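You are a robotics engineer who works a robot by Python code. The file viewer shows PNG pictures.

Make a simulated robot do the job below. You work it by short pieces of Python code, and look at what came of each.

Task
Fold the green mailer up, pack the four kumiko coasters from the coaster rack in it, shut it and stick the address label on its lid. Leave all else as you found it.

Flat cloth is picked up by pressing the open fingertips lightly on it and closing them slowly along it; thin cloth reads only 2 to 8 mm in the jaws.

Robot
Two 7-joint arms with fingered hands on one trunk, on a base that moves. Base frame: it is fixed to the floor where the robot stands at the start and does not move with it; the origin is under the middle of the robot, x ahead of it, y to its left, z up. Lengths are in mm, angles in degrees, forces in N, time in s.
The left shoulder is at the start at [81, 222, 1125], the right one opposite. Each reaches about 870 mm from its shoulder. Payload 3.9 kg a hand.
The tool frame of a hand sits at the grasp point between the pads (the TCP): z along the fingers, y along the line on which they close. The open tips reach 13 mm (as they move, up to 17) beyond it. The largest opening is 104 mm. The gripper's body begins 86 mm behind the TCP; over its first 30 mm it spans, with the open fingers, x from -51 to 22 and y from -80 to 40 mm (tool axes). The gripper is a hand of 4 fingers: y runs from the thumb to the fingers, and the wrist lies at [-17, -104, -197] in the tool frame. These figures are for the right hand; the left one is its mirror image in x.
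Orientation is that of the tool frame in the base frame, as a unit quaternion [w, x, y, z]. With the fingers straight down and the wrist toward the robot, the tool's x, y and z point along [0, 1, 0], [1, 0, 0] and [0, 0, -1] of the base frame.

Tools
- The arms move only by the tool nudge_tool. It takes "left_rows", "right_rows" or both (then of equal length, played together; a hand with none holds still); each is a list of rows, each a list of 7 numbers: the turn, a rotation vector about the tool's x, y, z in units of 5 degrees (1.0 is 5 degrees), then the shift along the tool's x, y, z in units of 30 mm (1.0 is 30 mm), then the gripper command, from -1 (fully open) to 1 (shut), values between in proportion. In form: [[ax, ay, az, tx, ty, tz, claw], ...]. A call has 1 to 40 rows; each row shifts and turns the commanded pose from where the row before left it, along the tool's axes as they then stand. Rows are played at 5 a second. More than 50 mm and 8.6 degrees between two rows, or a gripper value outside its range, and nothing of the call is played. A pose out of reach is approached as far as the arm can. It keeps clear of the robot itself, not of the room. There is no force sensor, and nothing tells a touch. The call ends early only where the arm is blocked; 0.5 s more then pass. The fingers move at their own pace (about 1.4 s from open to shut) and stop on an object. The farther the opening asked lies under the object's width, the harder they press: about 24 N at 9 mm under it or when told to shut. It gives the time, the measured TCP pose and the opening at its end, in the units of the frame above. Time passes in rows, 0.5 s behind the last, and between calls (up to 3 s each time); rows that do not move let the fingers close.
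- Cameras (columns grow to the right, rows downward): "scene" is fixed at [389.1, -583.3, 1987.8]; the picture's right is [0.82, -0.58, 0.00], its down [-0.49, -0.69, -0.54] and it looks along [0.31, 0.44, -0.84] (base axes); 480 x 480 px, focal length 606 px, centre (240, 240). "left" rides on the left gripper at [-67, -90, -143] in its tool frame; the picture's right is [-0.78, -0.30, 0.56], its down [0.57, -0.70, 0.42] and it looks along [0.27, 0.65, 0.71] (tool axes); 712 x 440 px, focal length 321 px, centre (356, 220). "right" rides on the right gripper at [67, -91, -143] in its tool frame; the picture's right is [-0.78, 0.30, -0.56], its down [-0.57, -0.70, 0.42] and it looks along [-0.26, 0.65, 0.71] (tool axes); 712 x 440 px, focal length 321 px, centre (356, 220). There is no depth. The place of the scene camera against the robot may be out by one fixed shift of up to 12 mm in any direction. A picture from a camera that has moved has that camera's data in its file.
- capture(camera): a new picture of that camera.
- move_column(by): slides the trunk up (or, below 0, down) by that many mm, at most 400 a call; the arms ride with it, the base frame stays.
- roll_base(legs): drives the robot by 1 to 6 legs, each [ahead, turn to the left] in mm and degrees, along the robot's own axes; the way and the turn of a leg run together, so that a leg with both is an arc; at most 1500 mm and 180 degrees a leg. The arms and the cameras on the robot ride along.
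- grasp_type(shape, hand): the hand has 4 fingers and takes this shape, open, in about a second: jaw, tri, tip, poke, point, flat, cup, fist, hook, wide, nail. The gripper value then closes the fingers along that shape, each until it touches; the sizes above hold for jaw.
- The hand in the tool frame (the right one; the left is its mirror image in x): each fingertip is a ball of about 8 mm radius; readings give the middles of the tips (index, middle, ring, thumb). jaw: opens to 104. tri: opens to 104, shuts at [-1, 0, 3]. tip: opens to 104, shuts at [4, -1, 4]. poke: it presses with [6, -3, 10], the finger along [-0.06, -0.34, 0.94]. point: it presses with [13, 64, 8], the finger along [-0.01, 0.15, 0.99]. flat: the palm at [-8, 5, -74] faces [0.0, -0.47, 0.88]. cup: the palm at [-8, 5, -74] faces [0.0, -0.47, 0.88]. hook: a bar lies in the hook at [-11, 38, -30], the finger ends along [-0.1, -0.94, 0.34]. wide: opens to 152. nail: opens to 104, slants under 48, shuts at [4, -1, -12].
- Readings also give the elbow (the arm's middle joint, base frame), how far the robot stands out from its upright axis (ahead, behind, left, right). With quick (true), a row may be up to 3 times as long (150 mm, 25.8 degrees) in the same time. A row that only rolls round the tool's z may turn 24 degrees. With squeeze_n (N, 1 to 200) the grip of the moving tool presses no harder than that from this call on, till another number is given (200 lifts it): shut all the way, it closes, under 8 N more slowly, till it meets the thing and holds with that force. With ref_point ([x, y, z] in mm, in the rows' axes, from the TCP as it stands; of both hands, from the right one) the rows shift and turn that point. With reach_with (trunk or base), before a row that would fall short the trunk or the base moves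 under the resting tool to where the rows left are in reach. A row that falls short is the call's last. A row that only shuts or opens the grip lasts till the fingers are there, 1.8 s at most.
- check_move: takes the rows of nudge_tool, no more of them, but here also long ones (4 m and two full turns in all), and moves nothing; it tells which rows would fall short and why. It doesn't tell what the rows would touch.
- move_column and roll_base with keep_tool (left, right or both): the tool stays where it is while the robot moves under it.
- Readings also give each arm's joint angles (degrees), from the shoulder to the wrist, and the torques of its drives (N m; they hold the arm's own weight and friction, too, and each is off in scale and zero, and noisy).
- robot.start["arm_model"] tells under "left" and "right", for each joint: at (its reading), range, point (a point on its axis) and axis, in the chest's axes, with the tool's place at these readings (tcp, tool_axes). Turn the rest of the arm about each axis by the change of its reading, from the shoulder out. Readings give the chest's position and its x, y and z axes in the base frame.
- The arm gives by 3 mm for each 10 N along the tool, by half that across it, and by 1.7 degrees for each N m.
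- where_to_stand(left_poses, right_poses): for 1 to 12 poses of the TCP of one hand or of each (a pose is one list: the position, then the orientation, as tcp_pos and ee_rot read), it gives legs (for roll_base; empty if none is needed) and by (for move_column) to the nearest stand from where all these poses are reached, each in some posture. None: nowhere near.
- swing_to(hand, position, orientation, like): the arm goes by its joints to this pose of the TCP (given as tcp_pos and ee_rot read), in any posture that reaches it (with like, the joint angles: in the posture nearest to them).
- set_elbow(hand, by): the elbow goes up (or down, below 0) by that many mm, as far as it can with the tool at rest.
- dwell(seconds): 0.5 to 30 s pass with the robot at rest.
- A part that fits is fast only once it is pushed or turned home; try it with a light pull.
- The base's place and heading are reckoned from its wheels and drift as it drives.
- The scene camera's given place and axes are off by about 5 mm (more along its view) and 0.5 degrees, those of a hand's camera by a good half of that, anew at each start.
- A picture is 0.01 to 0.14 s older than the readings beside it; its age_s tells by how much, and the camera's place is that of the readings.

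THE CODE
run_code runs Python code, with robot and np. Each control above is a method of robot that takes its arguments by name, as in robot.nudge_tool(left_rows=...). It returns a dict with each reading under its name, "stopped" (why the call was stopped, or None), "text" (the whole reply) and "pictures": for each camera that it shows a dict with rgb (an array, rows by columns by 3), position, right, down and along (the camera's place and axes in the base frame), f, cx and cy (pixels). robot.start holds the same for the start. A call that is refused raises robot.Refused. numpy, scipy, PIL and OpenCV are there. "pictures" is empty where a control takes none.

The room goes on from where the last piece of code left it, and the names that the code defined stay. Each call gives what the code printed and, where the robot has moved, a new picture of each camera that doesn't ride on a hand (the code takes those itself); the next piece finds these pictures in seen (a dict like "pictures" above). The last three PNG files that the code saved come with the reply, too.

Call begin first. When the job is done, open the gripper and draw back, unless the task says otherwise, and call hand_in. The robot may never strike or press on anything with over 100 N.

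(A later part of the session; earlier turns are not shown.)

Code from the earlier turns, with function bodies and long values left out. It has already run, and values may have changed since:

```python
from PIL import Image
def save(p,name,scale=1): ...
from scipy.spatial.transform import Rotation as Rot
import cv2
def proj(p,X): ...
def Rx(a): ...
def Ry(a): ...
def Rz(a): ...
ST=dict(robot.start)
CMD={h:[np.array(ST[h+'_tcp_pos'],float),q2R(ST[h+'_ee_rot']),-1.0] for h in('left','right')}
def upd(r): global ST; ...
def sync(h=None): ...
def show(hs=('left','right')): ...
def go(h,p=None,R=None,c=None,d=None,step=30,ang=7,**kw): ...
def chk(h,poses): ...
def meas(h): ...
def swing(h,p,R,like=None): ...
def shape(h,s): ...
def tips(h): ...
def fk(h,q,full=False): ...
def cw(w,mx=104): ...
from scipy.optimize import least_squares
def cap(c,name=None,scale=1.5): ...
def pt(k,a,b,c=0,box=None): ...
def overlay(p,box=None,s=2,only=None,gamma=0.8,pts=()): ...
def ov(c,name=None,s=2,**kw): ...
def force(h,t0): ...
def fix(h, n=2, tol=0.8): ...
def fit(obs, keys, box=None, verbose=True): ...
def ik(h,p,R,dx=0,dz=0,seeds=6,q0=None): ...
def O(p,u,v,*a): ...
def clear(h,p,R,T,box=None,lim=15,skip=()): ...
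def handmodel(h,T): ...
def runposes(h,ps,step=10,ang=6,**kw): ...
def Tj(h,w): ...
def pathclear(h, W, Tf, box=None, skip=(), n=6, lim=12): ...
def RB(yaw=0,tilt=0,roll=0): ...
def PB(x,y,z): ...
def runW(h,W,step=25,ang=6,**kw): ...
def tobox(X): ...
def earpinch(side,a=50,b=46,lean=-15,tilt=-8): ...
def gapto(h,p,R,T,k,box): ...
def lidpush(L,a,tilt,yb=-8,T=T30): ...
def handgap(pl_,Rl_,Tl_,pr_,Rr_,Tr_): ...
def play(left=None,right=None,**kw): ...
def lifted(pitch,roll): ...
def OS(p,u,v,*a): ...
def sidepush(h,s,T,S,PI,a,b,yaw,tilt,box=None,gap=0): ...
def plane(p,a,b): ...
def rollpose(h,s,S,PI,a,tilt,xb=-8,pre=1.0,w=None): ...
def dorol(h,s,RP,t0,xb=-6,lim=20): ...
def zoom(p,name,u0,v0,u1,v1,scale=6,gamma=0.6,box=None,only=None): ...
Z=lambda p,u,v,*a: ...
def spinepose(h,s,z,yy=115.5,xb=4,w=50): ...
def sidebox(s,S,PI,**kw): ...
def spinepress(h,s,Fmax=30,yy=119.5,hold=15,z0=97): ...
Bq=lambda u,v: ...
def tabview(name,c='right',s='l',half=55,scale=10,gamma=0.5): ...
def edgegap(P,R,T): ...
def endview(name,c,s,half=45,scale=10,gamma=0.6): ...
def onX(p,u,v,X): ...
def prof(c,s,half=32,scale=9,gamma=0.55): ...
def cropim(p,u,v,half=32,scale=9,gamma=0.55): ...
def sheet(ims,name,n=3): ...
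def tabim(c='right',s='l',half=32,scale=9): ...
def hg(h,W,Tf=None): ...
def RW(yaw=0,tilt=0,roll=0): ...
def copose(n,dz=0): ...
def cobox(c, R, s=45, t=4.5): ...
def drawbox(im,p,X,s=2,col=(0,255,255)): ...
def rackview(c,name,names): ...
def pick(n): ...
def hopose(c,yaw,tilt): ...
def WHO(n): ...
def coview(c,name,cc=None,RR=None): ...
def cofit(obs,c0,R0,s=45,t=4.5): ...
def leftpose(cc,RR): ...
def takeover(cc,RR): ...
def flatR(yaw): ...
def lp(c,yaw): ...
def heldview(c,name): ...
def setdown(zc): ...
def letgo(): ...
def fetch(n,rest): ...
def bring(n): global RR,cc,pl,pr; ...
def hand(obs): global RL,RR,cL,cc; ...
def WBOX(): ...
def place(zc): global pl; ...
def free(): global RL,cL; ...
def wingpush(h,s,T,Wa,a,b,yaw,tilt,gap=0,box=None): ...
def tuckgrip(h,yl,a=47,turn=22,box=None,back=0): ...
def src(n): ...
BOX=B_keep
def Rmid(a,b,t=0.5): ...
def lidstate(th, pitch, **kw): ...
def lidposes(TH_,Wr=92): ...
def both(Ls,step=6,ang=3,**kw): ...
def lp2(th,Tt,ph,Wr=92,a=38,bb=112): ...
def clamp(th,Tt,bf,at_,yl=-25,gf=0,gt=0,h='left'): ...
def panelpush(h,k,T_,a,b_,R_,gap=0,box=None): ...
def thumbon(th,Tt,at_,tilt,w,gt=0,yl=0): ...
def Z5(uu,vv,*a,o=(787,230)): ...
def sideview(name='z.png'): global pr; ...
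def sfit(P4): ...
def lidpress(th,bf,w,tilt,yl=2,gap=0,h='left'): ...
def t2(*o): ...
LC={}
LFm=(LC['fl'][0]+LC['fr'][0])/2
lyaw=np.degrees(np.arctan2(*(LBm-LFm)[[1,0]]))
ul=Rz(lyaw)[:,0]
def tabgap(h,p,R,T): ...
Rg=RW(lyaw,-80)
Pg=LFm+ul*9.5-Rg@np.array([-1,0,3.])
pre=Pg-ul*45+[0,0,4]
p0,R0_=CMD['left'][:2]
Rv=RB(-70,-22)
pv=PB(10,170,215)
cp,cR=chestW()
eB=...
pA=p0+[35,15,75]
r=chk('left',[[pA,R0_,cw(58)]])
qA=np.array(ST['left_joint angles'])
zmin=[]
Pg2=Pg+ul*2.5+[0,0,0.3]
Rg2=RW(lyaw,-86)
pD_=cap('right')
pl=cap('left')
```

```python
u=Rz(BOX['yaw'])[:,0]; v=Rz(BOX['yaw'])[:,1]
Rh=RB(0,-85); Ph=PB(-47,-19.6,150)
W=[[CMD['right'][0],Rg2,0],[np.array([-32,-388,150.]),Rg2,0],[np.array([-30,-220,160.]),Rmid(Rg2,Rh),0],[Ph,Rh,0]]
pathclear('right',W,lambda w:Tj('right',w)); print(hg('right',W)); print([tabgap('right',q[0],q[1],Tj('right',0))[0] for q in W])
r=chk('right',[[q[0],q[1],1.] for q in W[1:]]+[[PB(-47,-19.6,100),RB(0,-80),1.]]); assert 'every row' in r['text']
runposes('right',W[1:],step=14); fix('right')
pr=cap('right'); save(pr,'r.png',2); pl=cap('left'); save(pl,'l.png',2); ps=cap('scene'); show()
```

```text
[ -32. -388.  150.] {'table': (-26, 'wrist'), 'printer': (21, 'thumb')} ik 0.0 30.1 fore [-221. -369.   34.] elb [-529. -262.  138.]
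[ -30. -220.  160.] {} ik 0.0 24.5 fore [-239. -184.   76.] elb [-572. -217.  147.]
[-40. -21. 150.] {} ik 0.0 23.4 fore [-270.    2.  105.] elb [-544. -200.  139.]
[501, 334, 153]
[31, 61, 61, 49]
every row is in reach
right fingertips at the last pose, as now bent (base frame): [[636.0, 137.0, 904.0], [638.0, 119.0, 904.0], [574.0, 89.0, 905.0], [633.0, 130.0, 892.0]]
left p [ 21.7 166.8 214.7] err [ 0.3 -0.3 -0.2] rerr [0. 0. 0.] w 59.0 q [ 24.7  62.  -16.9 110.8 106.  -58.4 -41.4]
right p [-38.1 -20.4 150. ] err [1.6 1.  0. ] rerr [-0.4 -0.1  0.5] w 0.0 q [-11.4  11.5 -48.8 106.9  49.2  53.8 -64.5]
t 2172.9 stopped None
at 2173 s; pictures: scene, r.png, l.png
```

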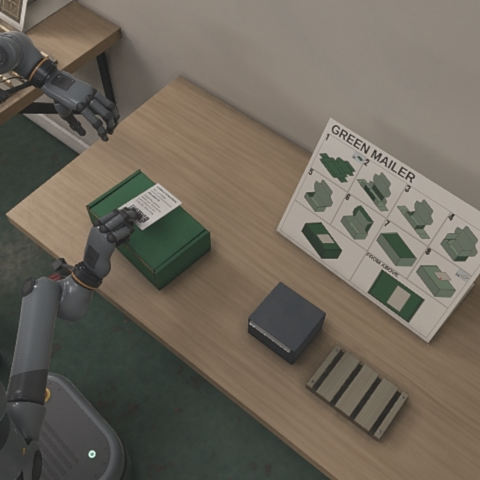

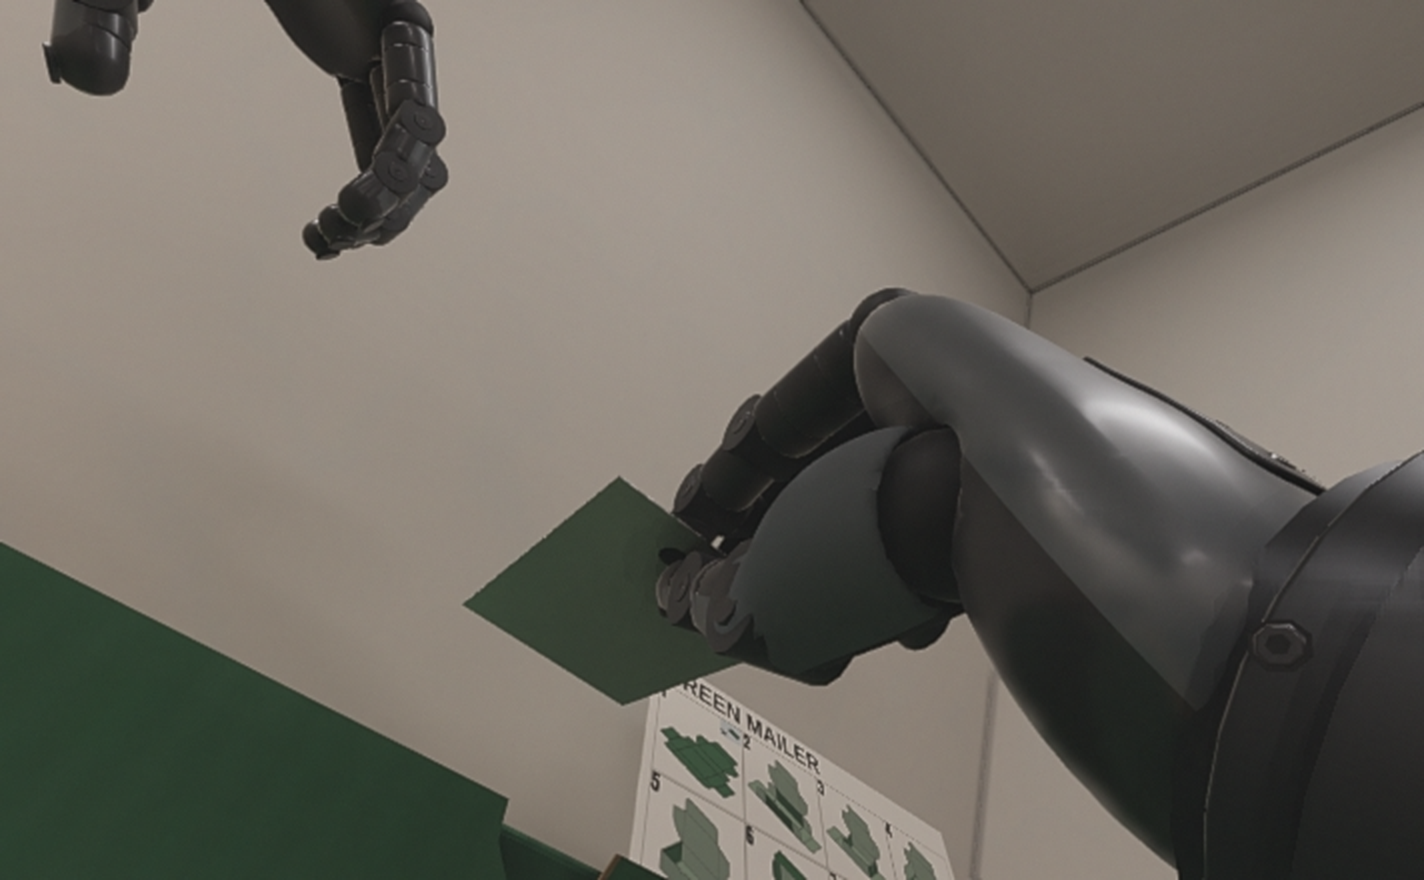

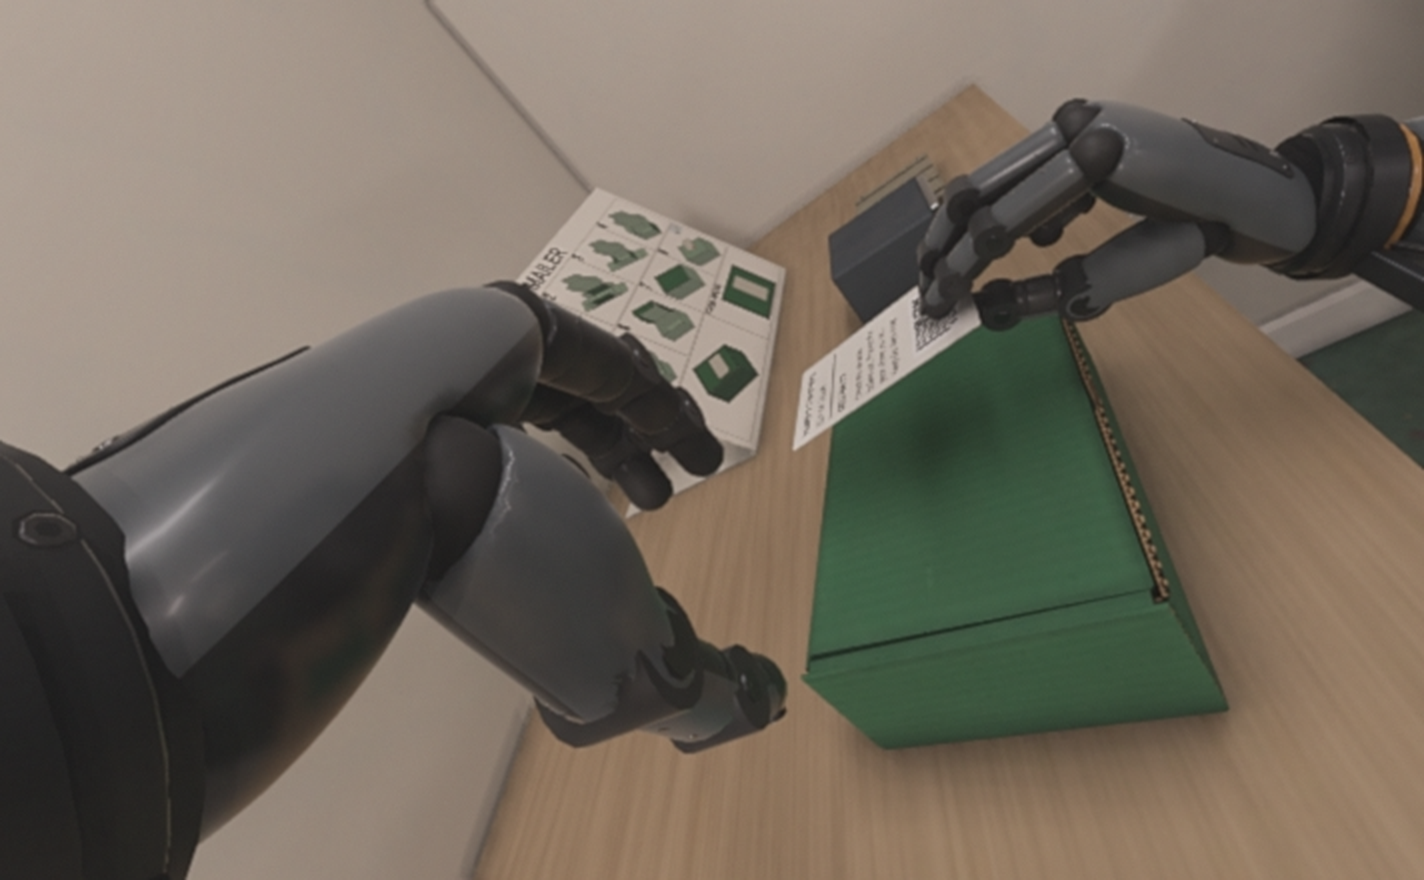

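```python
LCN={'fl':(-57,38),'fr':(-57,-38),'bl':(57,38),'br':(57,-38)}
def labfit(ob,x0,fixed=None):
    def pose(x): return x[:3],Rz(x[3])@Ry(x[4])@Rx(x[5])
    def f(x):
        P_,R_=pose(x); return np.concatenate([(proj(o[0],P_+R_@np.array([*LCN[o[3]],0.]))-np.array(o[1:3]))*(o[4] if len(o)>4 else 1) for o in ob])
    s=least_squares(f,x0); print('label',s.x.round(1),'in box',tobox(s.x[:3]).round(1),'yaw rel',round(s.x[3]-BOX['yaw'],1),'res',s.fun.round(1)); return pose(s.x)
obs=[O(pl,1228,708,'floor',-78,122.2,-1.4),O(pl,884,748,'floor',78,122.2,-1.4),O(pl,803,678,'Sl',78.6,-76.6,-1.4),O(pl,1168,606,'Sl',78.6,76.6,-1.4),O(pl,1049,278,'Sr',78.6,-76.6,-1.4),O(pl,836,380,'Sr',78.6,76.6,-1.4),
 O(pr,508,800,'Sr',78.6,-76.6,-1.4)][:6]+[(ps,60+a_/6,150+b_/6)+k for a_,b_,k in [(600,840,('floor',-78,-122.2,-1.4)),(905,597,('floor',78,-122.2,-1.4)),(898,490,('Sr',78.6,76.6,-1.4)),(478,115,('Sl',78.6,-76.6,-1.4))]]
BOX.update(fit(obs,['x','y','z','yaw']))
ob=[O(pr,619,477,'fl'),O(pr,463,604,'bl'),O(pr,622,705,'br'),O(pl,980,324,'fl'),O(pl,793,449,'bl'),O(pl,803,373,'br')]
LPo,LRo=labfit(ob,[10,-20,140,0,8,0])
print('scene px',[proj(ps,LPo+LRo@np.array([*LCN[k],0.])).round(1) for k in LCN]); print('F top right in right cam',proj(pr,pt('Sr',78.6,-76.6,-1.4))*2)
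hp,hR=meas('right'); LH=hR.T@(LPo-hp); LHR=hR.T@LRo; print(LH.round(1),LHR.round(2))
zoom(ps,'z.png',60,150,240,310,scale=6,gamma=0.7)
```

```text
{'x': 4.6, 'y': -5.1, 'z': 0.4, 'yaw': -1.2} res [ 2.5  2.2  0.7  1.7 -0.  -0.9 -2.3 -0.7 -1.8 -1.3  0.1 -1.   0.1  2.2  1.1  1.   0.8  0.1 -0.  -0. ]
label [  7.8 -21.6 142.1   1.7   8.7   1.5] in box [  3.6 -16.4 142.1] yaw rel 2.9 res [ 0.9 -0.4  0.2 -0.3  1.2  0.1  0.2  1.3 -0.5  1.5 -0.   1. ]
scene px [array([117.9, 208.5]), array([142.4, 229.7]), array([158.1, 182.7]), array([182.3, 202.4])]
F top right in right cam [1052.4 1066.7]
[-0.8 -3.9 46.4] [[ 0.   1.  -0. ]
 [-0.1  0.   1. ]
 [ 1.  -0.   0.1]]
at 2173 s; pictures: z.png
```

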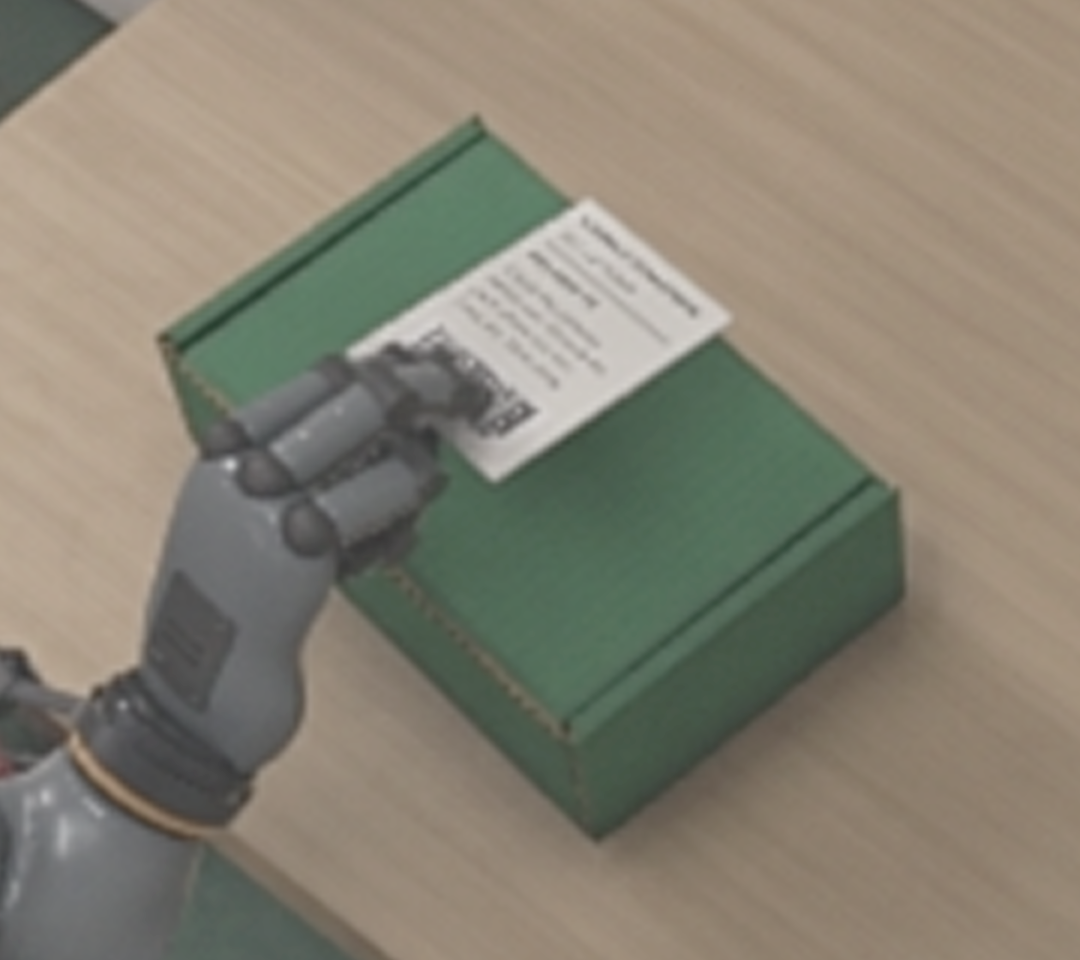

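```python
u=Rz(BOX['yaw'])[:,0]; v=Rz(BOX['yaw'])[:,1]
zl=pt('L',20,-19.6,-1.4)[2]; print('lid top at rear edge',round(zl,1),'at front',round(pt('L',134,-19.6,-1.4)[2],1))
def labpose(up,pitch=12.5):
    R_=Rz(BOX['yaw'])@Ry(pitch); P_=PB(57,-19.6,zl+0.4+up)-R_@np.array([57,0,0.]); Rh_=R_@LHR.T; return [P_-Rh_@LH,Rh_]
Ttri=np.array(ST['right_fingertips'])
for up in (8,0):
    q=labpose(up); print(q[0].round(1),clear('right',q[0],q[1],Ttri,lim=20),tabgap('right',q[0],q[1],Ttri))
shape('left','point'); sync('left'); PTl3=np.array(ST['left_fingertips']); print(PTl3)
q=labpose(8); runposes('right',[q],step=6,ang=2); fix('right')
pr=cap('right'); save(pr,'r.png',2); pl=cap('left'); save(pl,'l.png',2); ps=cap('scene'); zoom(ps,'z.png',60,150,240,310,scale=6,gamma=0.7); show()
```

```text
lid top at rear edge 78.8 at front 77.4
[-39.6 -21.2 110.3] {'F': (-2, 'thumb'), 'L': (1, 'thumb'), 'T': (1, 'thumb'), 'table': (-3, 'wrist')} (20, 'cam', array([-199.,   52.,   34.]))
[-39.6 -21.2 102.3] {'F': (-8, 'thumb'), 'L': (-5, 'thumb'), 'T': (-5, 'thumb'), 'table': (-11, 'wrist')} (12, 'cam', array([-199.,   52.,   26.]))
[[-13.2  64.9  -1.3]
 [ 10.5  -7.9 -53.9]
 [ 29.2 -10.5 -56.5]
 [-21.   32.1 -26.8]]
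left p [ 21.7 166.9 214.7] err [ 0.   0.1 -0.1] rerr [0. 0. 0.] w 0.0 q [ 24.7  62.  -16.9 110.8 106.  -58.4 -41.4]
right p [-40.1 -22.6 109.9] err [-0.5 -1.4 -0.4] rerr [-0.1 -0.4 -0.1] w 0.0 q [ -9.7  12.  -50.7 102.2  53.4  57.9 -67.6]
t 2177.5 stopped None
at 2177 s; pictures: scene, r.png, l.png, z.png
```

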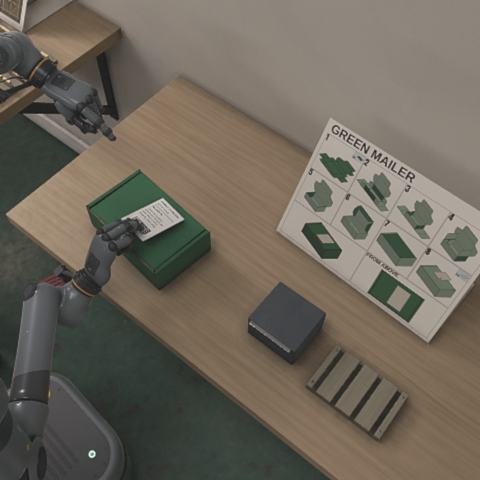

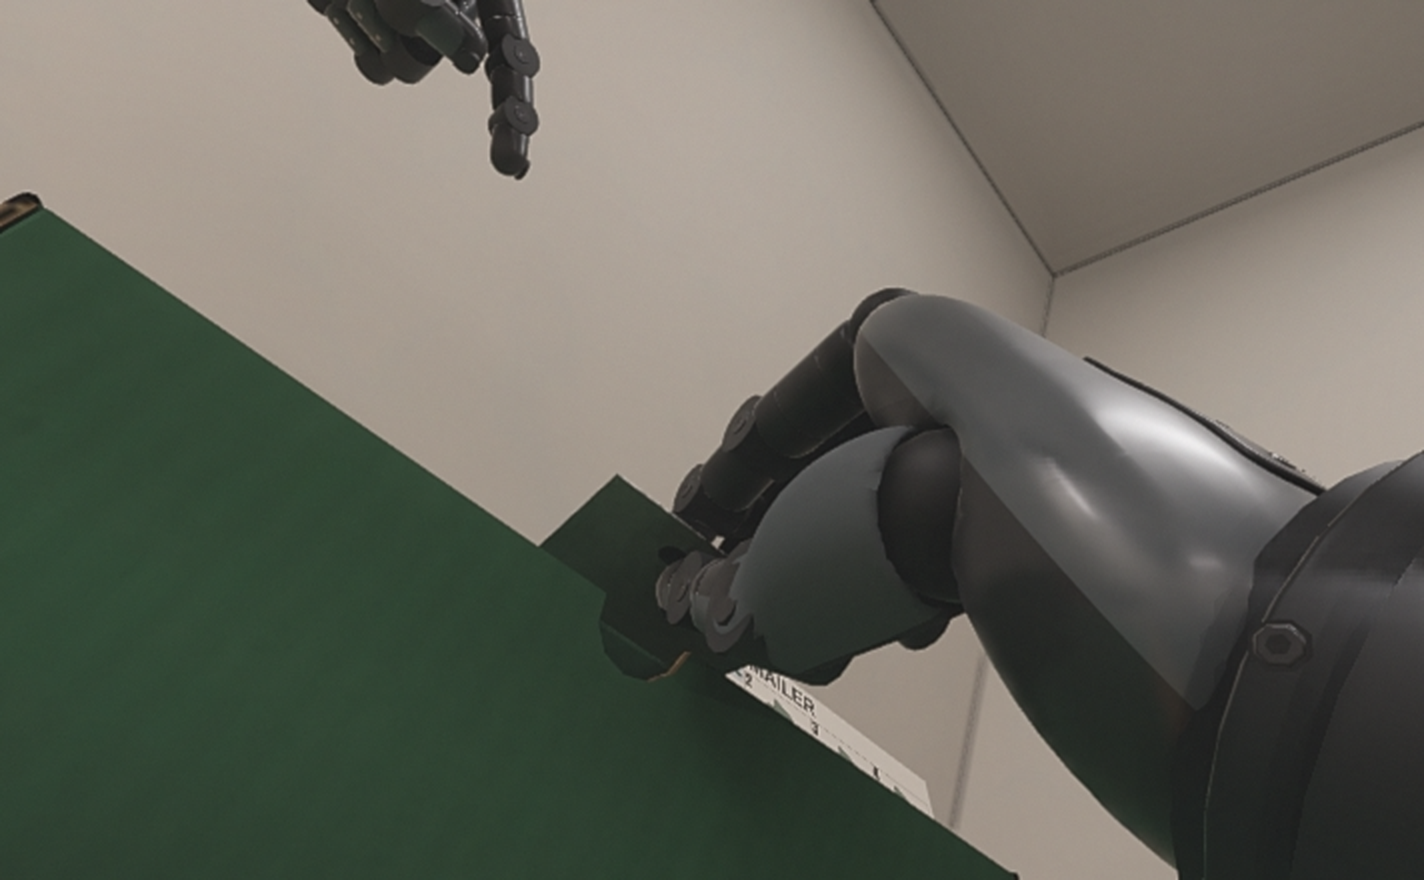

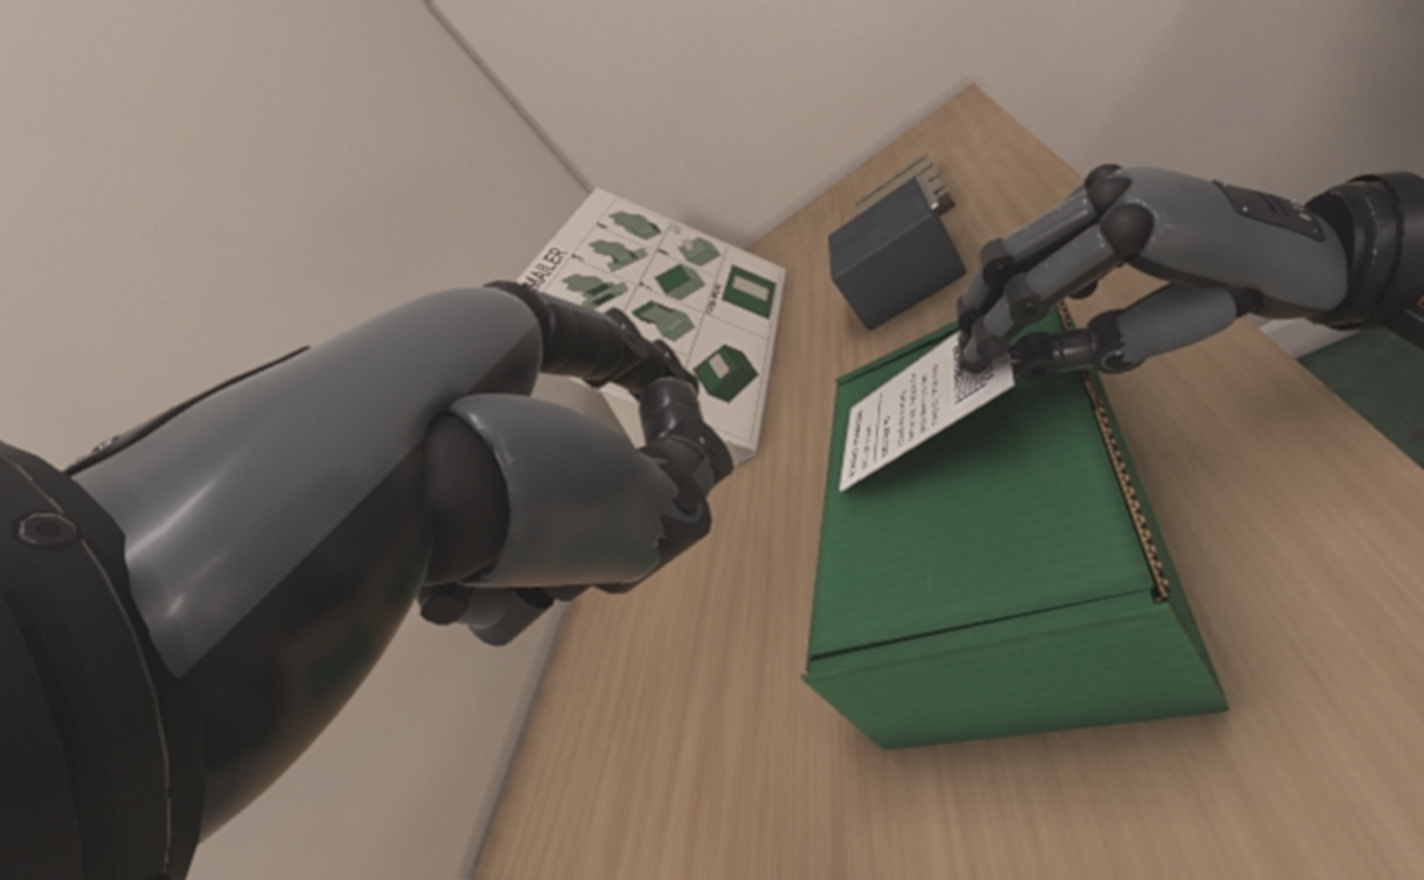

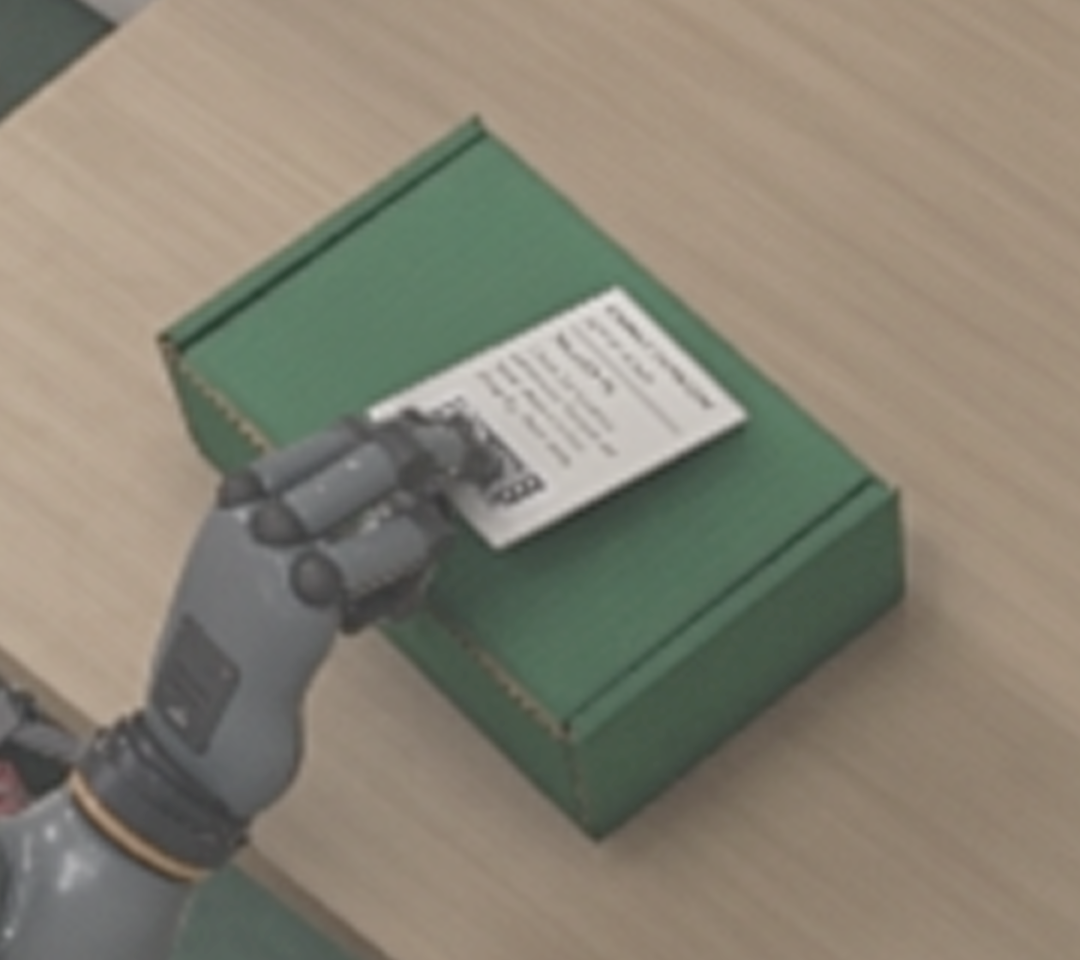

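```python
def S6(a_,b_,k,w=1.0): return (ps,60+a_/6,150+b_/6,k,w)
ob=[O(pl,1014,386,'fl'),O(pl,840,491,'bl'),O(pl,850,408,'br'),O(pr,617,475,'fl'),S6(367,412,'fl',2),S6(500,548,'fr',2),S6(617,287,'bl',2),S6(750,418,'br',2)]
LPo,LRo=labfit(ob,[5,-25,100,0,12,0])
hp,hR=meas('right'); print('old',LH.round(1)); LH2=hR.T@(LPo-hp); LHR2=hR.T@LRo; print('new',LH2.round(1),np.degrees(Rot.from_matrix(LHR2@LHR.T).as_rotvec()).round(1))
for k in LCN: print(k,tobox(LPo+LRo@np.array([*LCN[k],0.])).round(1))
for pit in (16,17,18):
    q=labpose(0,pit); print(pit,q[0].round(1),clear('right',q[0],q[1],Ttri,lim=20),tabgap('right',q[0],q[1],Ttri))
Rp=RB(-70,-22)
for up in (40,0):
    P_=PB(50,-19.6,zl+2.5+8.5+up)-Rp@PTl3[0]; e=ik('left',P_,Rp,seeds=1); print(P_.round(),e[0],e[2],clear('left',P_,Rp,PTl3),handgap(P_,Rp,PTl3,q[0],q[1],Ttri))
```

```text
label [  5.2 -26.9  99.9  -3.7  12.5   0.8] in box [  1.1 -21.8  99.9] yaw rel -2.5 res [ 0.1  1.5 -0.4  0.3  0.8  0.6  1.4  0.1  0.6 -0.2 -1.2 -0.2  1.1  0.3 -0.8 -1.1]
old [-0.8 -3.9 46.4]
new [-1.6 -3.4 46.5] [ 0.5 -2.4  1.3]
fl [-52.7  18.6 112.8]
fr [-56.3 -57.4 111.8]
bl [58.4 13.7 88.1]
br [ 54.9 -62.2  87. ]
16 [-38.  -21.2 108.4] {'F': (-2, 'thumb'), 'L': (1, 'thumb'), 'T': (1, 'thumb'), 'table': (8, 'wrist')} (28, 'cam', array([-202.,   52.,   42.]))
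17 [-37.5 -21.2 110.1] {'F': (0, 'thumb'), 'L': (3, 'thumb'), 'T': (3, 'thumb')} (32, 'cam', array([-202.,   52.,   46.]))
18 [-36.9 -21.2 111.9] {'F': (2, 'thumb'), 'L': (5, 'thumb'), 'T': (5, 'thumb')} (37, 'cam', array([-203.,   52.,   51.]))
[ 47.  35. 104.] 0.0 43.7 {} 57
[47. 35. 64.] 0.0 48.3 {'L': (3, 'idx')} 54
at 2177 s; pictures: none, as the robot has not moved
```

```python
LHR=Rmid(LHR,LHR2,0.75); LH=LH+(LH2-LH)*0.75
q=labpose(2.0,17.5); runposes('right',[q],step=3,ang=1); fix('right')
pr=cap('right'); pl=cap('left'); zoom(pl,'l.png',380,130,640,390,scale=4,gamma=0.8); ps=cap('scene'); zoom(ps,'z.png',60,150,240,310,scale=6,gamma=0.7); show()
```

```text
left p [ 21.6 166.9 214.7] err [-0.1  0.  -0.1] rerr [0. 0. 0.] w 0.0 q [ 24.7  62.  -16.9 110.8 106.  -58.4 -41.4]
right p [-37.1 -22.  113. ] err [0.4 0.1 0.6] rerr [-0.2 -0.3  0.3] w 0.0 q [-12.6  12.4 -48.3 108.   57.4  49.5 -71.4]
t 2179.9 stopped None
at 2180 s; pictures: scene, l.png, z.png
```

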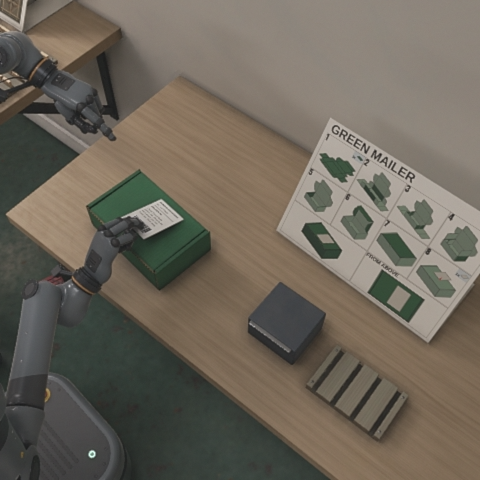

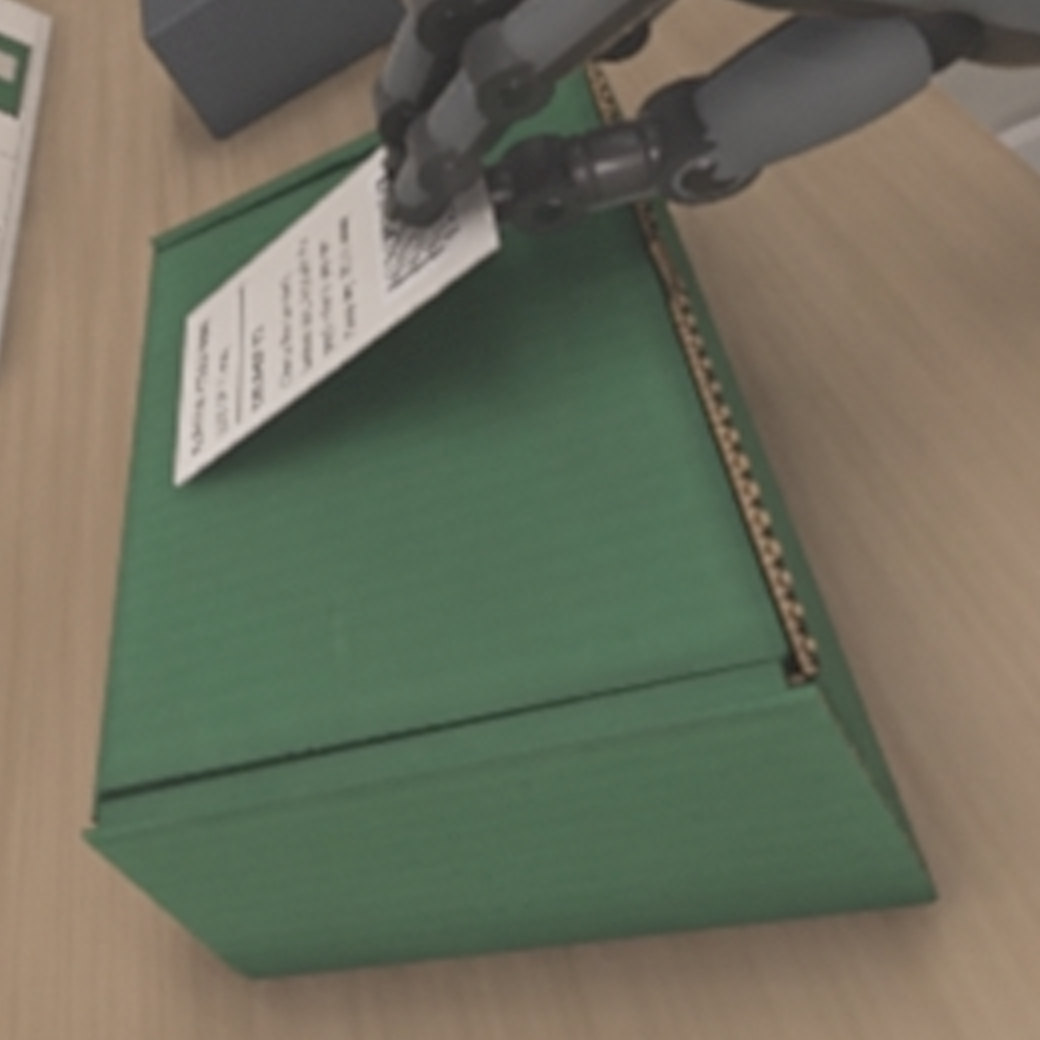

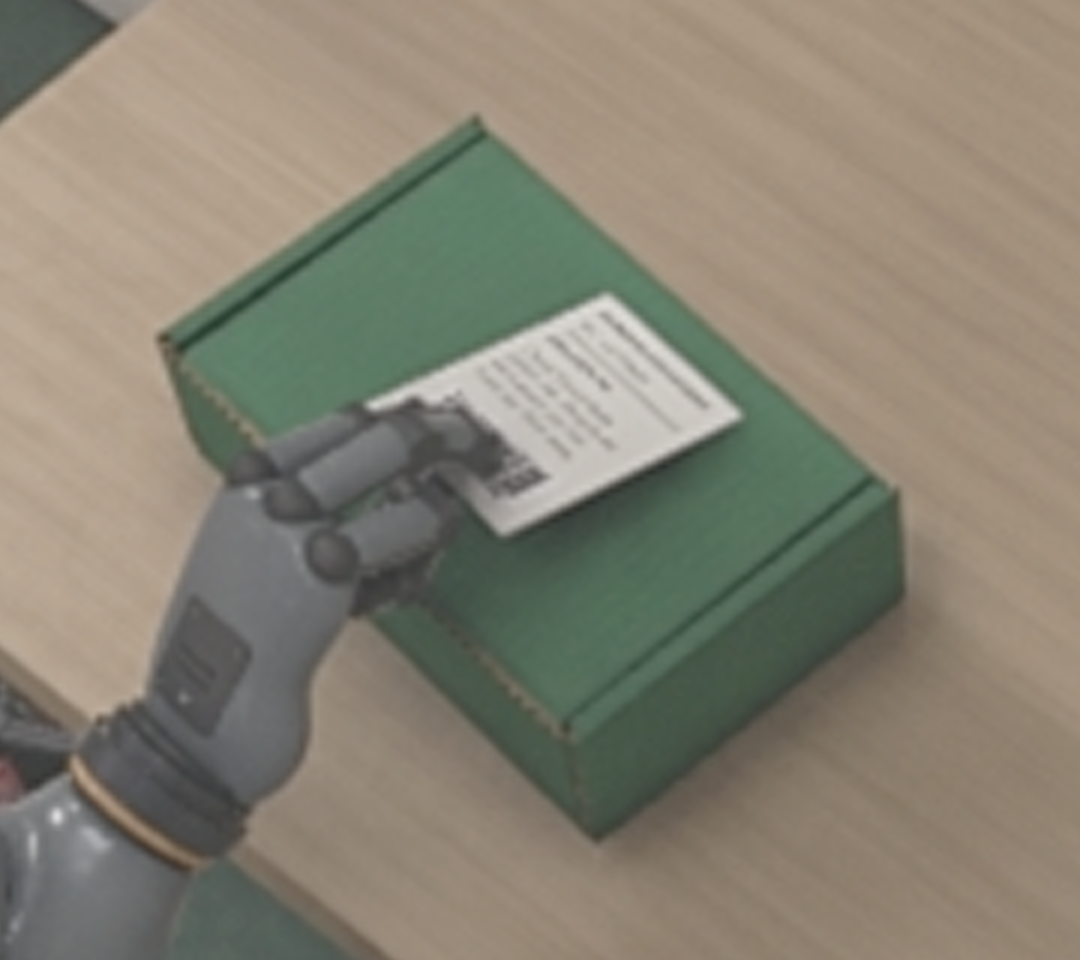

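```python
BC=np.float32([(78,122.2),(78,-122.2),(-77.5,-122.2),(-77.5,122.2)])
H1=cv2.getPerspectiveTransform(np.float32([(478,115),(898,490),(568,742),(160,340)]),BC)
print('scene',cv2.perspectiveTransform(np.float32([[(610,292),(744,415)]]),H1)[0].round(1))
H2=cv2.getPerspectiveTransform(np.float32([(85,830),(152,240),(578,36),(818,685)]),BC)
print('left',cv2.perspectiveTransform(np.float32([[(177,488),(188,317)]]),H2)[0].round(1))
def L4(a_,b_,k): return (pl,380+a_/4,130+b_/4,k)
ob=[L4(500,246,'fl'),L4(177,488,'bl'),L4(188,317,'br'),S6(365,404,'fl',2),S6(503,538,'fr',2),S6(610,292,'bl',2),S6(744,415,'br',2)]
LPo,LRo=labfit(ob,[5,-25,100,0,12,0])
for k in LCN: print(k,tobox(LPo+LRo@np.array([*LCN[k],0.])).round(1))
```

```text
scene [[ 60.   20.1]
 [ 59.4 -58.1]]
left [[ 58.8  16. ]
 [ 59.4 -64.3]]
label [  5.8 -24.7  99.   -1.3  17.6   0.7] in box [  1.6 -19.5  99. ] yaw rel -0.1 res [ 0.2  0.2 -0.5 -0.9  0.4  0.6  0.9  0.4 -0.1 -0.7 -0.3  0.4 -0.6 -0.1]
fl [-52.5  18.5 116.7]
fr [-52.9 -57.5 115.7]
bl [56.1 18.4 82.3]
br [ 55.8 -57.6  81.3]
at 2180 s; pictures: none, as the robot has not moved
```

```python
q=labpose(-0.6,18.3); q[0]=q[0]+u*0.5; runposes('right',[q],step=1,ang=1)
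sync('left'); tipT=PB(49.5,-19.6,zl+3.0+9.3)
runposes('left',[[tipT+[0,60,60]-Rp@PTl3[0],Rp],[tipT+[0,0,10]-Rp@PTl3[0],Rp]],step=15); fix('left')
PTl3=np.array(ST['left_fingertips']); d=tipT+[0,0,10]-tips('left')[0]; print('corr',d.round(1))
go('left',p=CMD['left'][0]+d+[0,0,-6],step=3)
t0=np.array(ST['left_joint torques'])
for i in range(3):
    go('left',p=CMD['left'][0]+[0,0,-1.8],step=1); print(tobox(tips('left')[0]).round(1),force('left',t0).round(1))
pl=cap('left'); save(pl,'l.png',2); ps=cap('scene'); zoom(ps,'z.png',60,150,240,310,scale=6,gamma=0.7); show()
```

```text
corr [ 0.  -2.1  1.1]
[ 50.2 -19.5  96. ] [-0.2  0.2  0.8]
[ 49.6 -19.4  93. ] [-0.7  0.8  1.7]
[ 50.3 -21.2  88.7] [ 0.5 -1.3 -0.6]
left p [48.3 31.8 64.1] err [ 1.3 -1.1 -1.1] rerr [-0.  0. -0.] w 0.0 q [ 30.9  39.4 -38.6  95.7  86.1 -45.5 -43.3]
right p [-38.3 -21.6 111.4] err [-1.7  0.5  0.3] rerr [-0.2 -0.5  0.5] w 0.0 q [-12.9  12.2 -48.  108.4  58.   48.6 -71.9]
t 2187.1 stopped None
at 2187 s; pictures: scene, l.png, z.png
```

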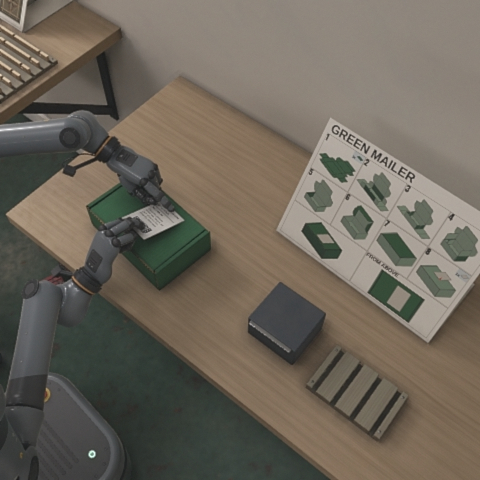

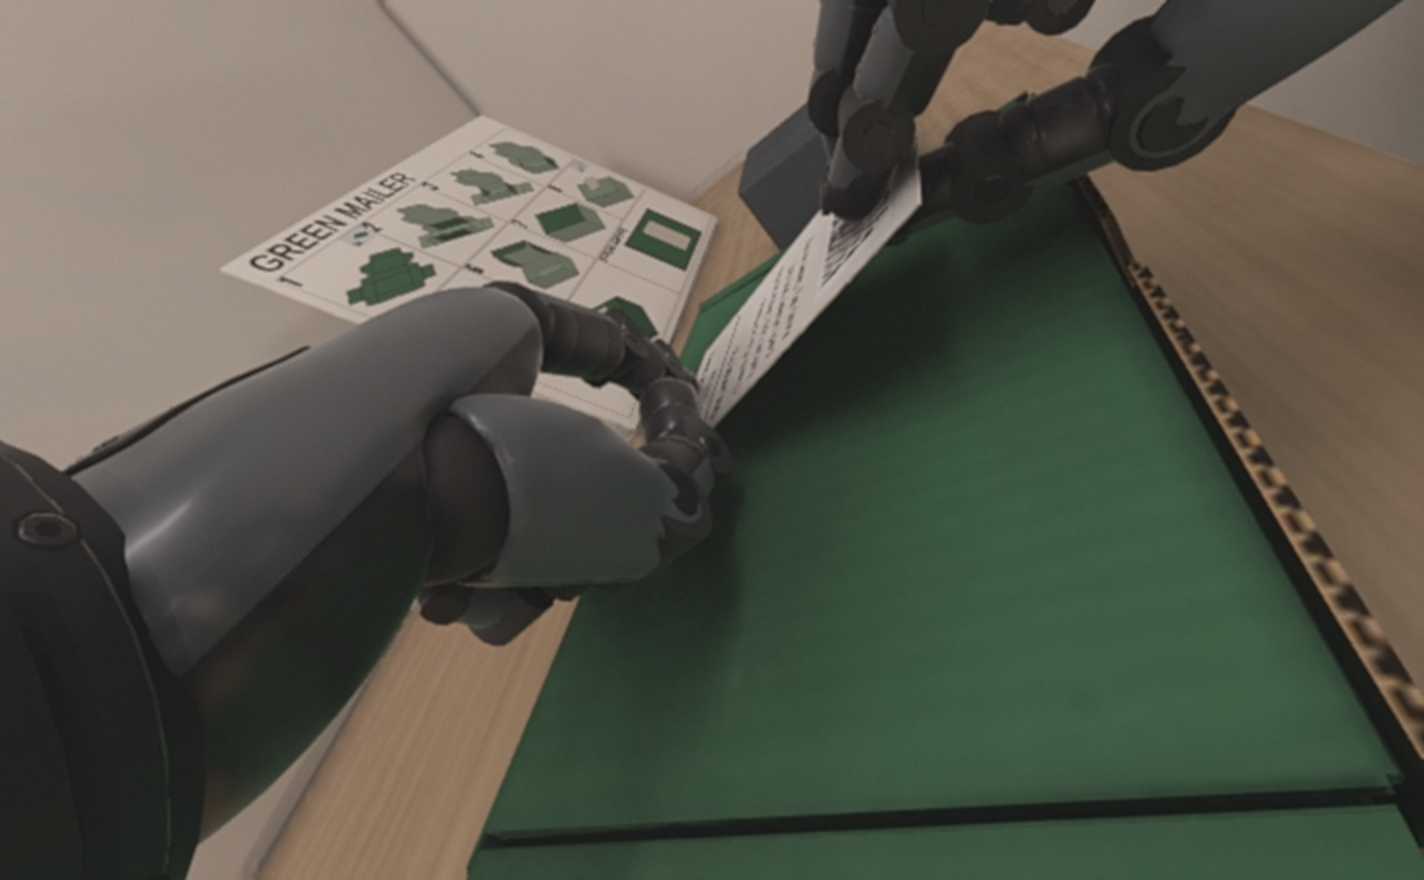

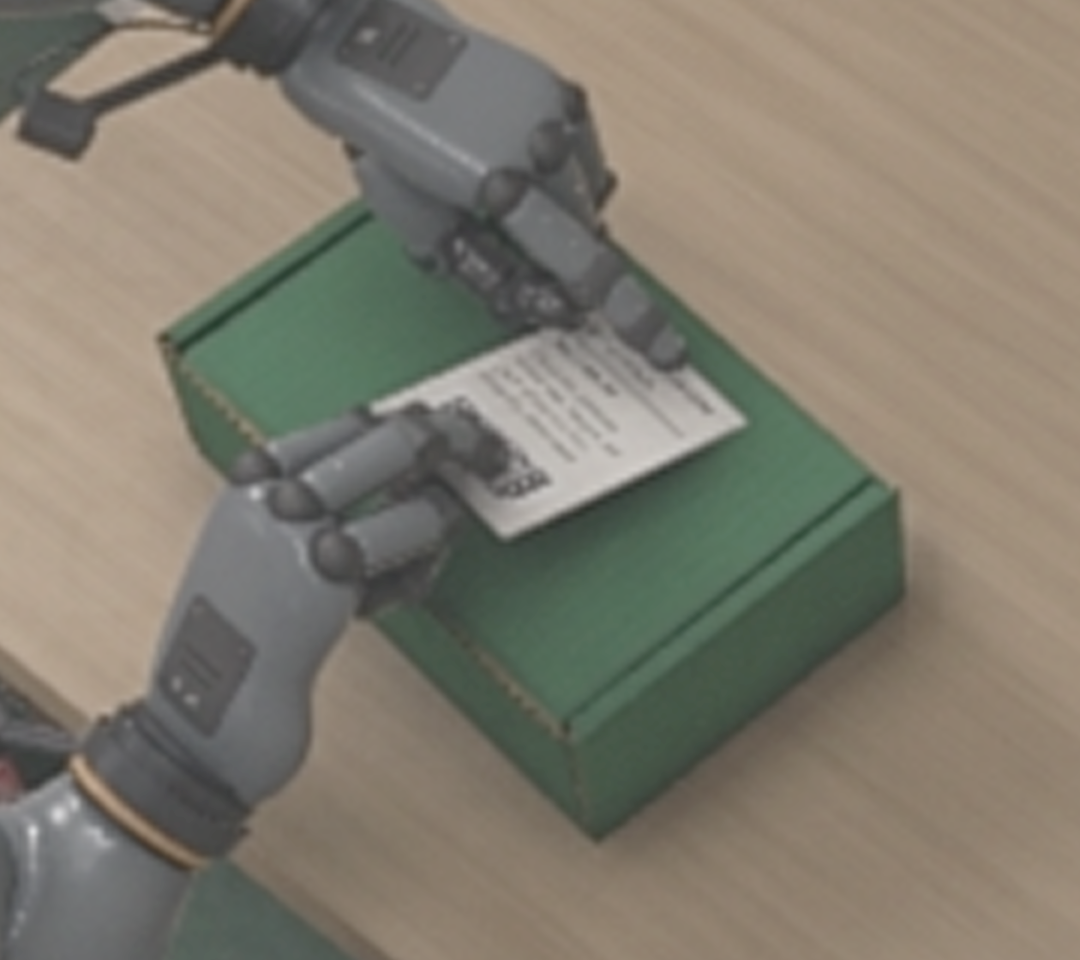

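```python
def tq(h,n=3):
    a=[]
    for i in range(n): upd(robot.dwell(seconds=0.5)); a.append(np.array(ST[h+'_joint torques']))
    return np.mean(a,0)
for i in range(3):
    go('left',p=CMD['left'][0]+[0,0,-1.3],step=1); F_=force('left',t0); print(round(meas('left')[0][2],1),round(CMD['left'][0][2],1),tobox(tips('left')[0]).round(1),F_.round(1))
    if F_[2]>3.0: break
pl=cap('left'); save(pl,'l.png',2)
```

```text
63.8 63.9 [ 49.6 -20.8  88.5] [-1.1  1.2  2.5]
63.4 62.6 [ 49.4 -19.9  88.3] [-0.5  0.6  3.1]
at 2189 s; pictures: scene, l.png
```

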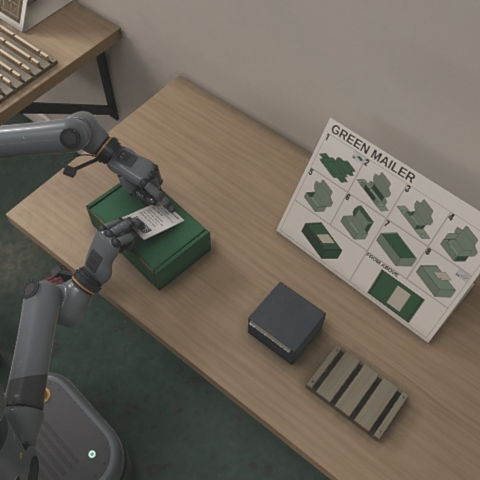

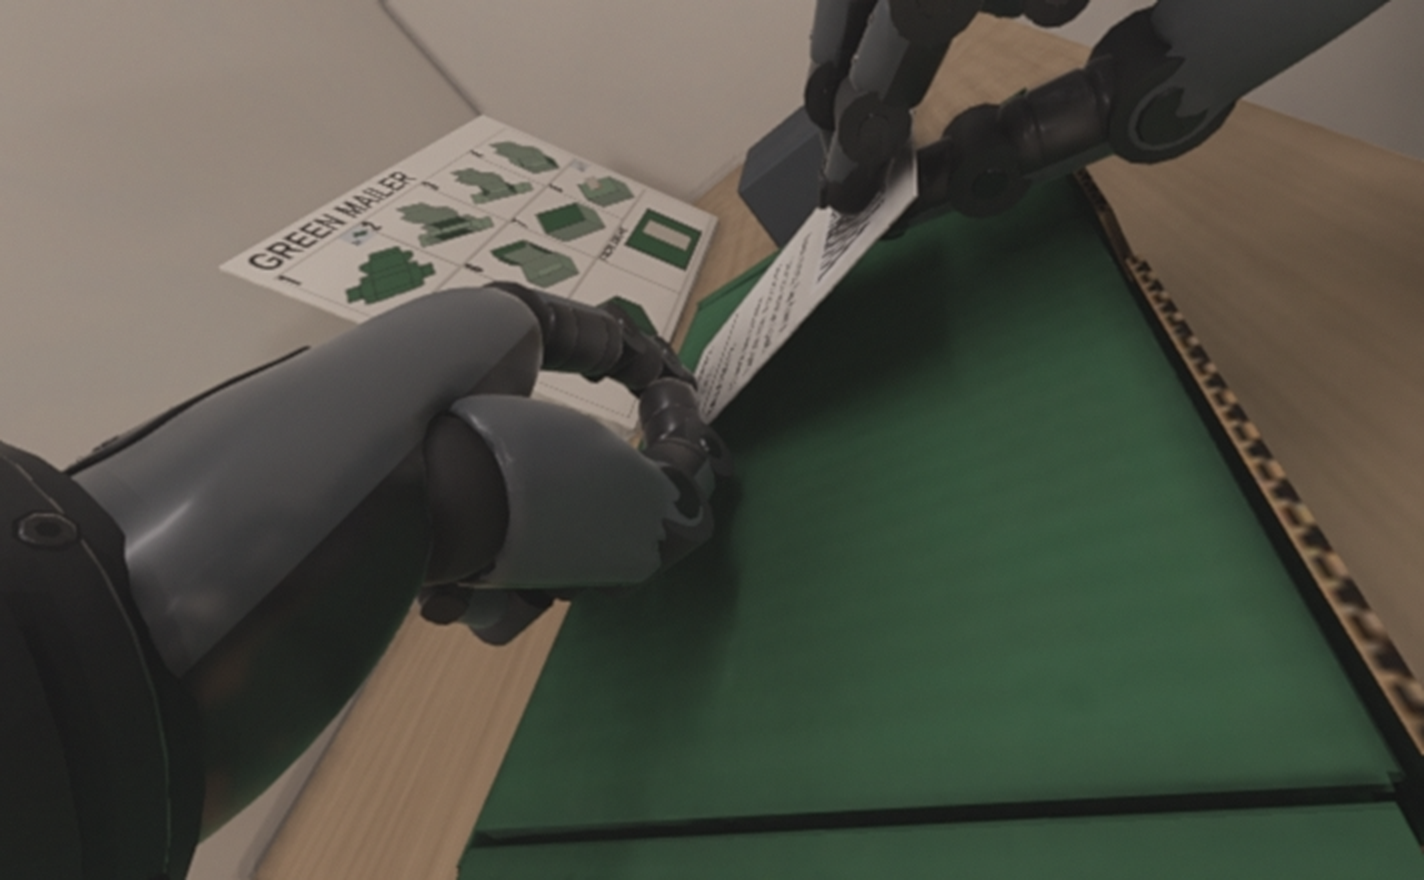

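```python
pR,RR_=CMD['right'][:2]; pL=CMD['left'][0].copy(); RL_=CMD['left'][1]
go('right',p=pR+[0,0,1.0],c=cw(6))
seq=[]
for s_,dz in [(4,0.3),(8,0.6),(12,1.2),(16,2.2),(20,3.0),(26,3.6),(36,4.0),(50,4.0)]:
    seq.append(([pL+[0,0,-dz],RL_,-1.0],[pR-u*s_+[0,0,1.0+0.1*s_],RR_,cw(6)]))
both(seq,step=3)
print(round(meas('left')[0][2],1),round(CMD['left'][0][2],1),tobox(tips('left')[0]).round(1),force('left',t0).round(1))
pl=cap('left'); save(pl,'l.png',2); ps=cap('scene'); zoom(ps,'z.png',60,150,240,310,scale=6,gamma=0.7); show()
```

```text
62.1 58.6 [ 47.8 -19.8  86.3] [-0.7  0.9  6.8]
left p [46.3 33.1 62.1] err [-0.7  0.2  3.5] rerr [-0.7 -0.1 -0.4] w 95.8 q [ 30.3  38.9 -38.3  94.9  87.  -45.2 -45. ]
right p [-89.4 -19.8 117.9] err [-2.8  1.2  0.8] rerr [-0.2 -0.5  0.3] w 4.2 q [-19.4  15.6 -52.5 114.1  54.6  51.5 -73. ]
t 2194.4 stopped None
at 2194 s; pictures: scene, l.png, z.png
```

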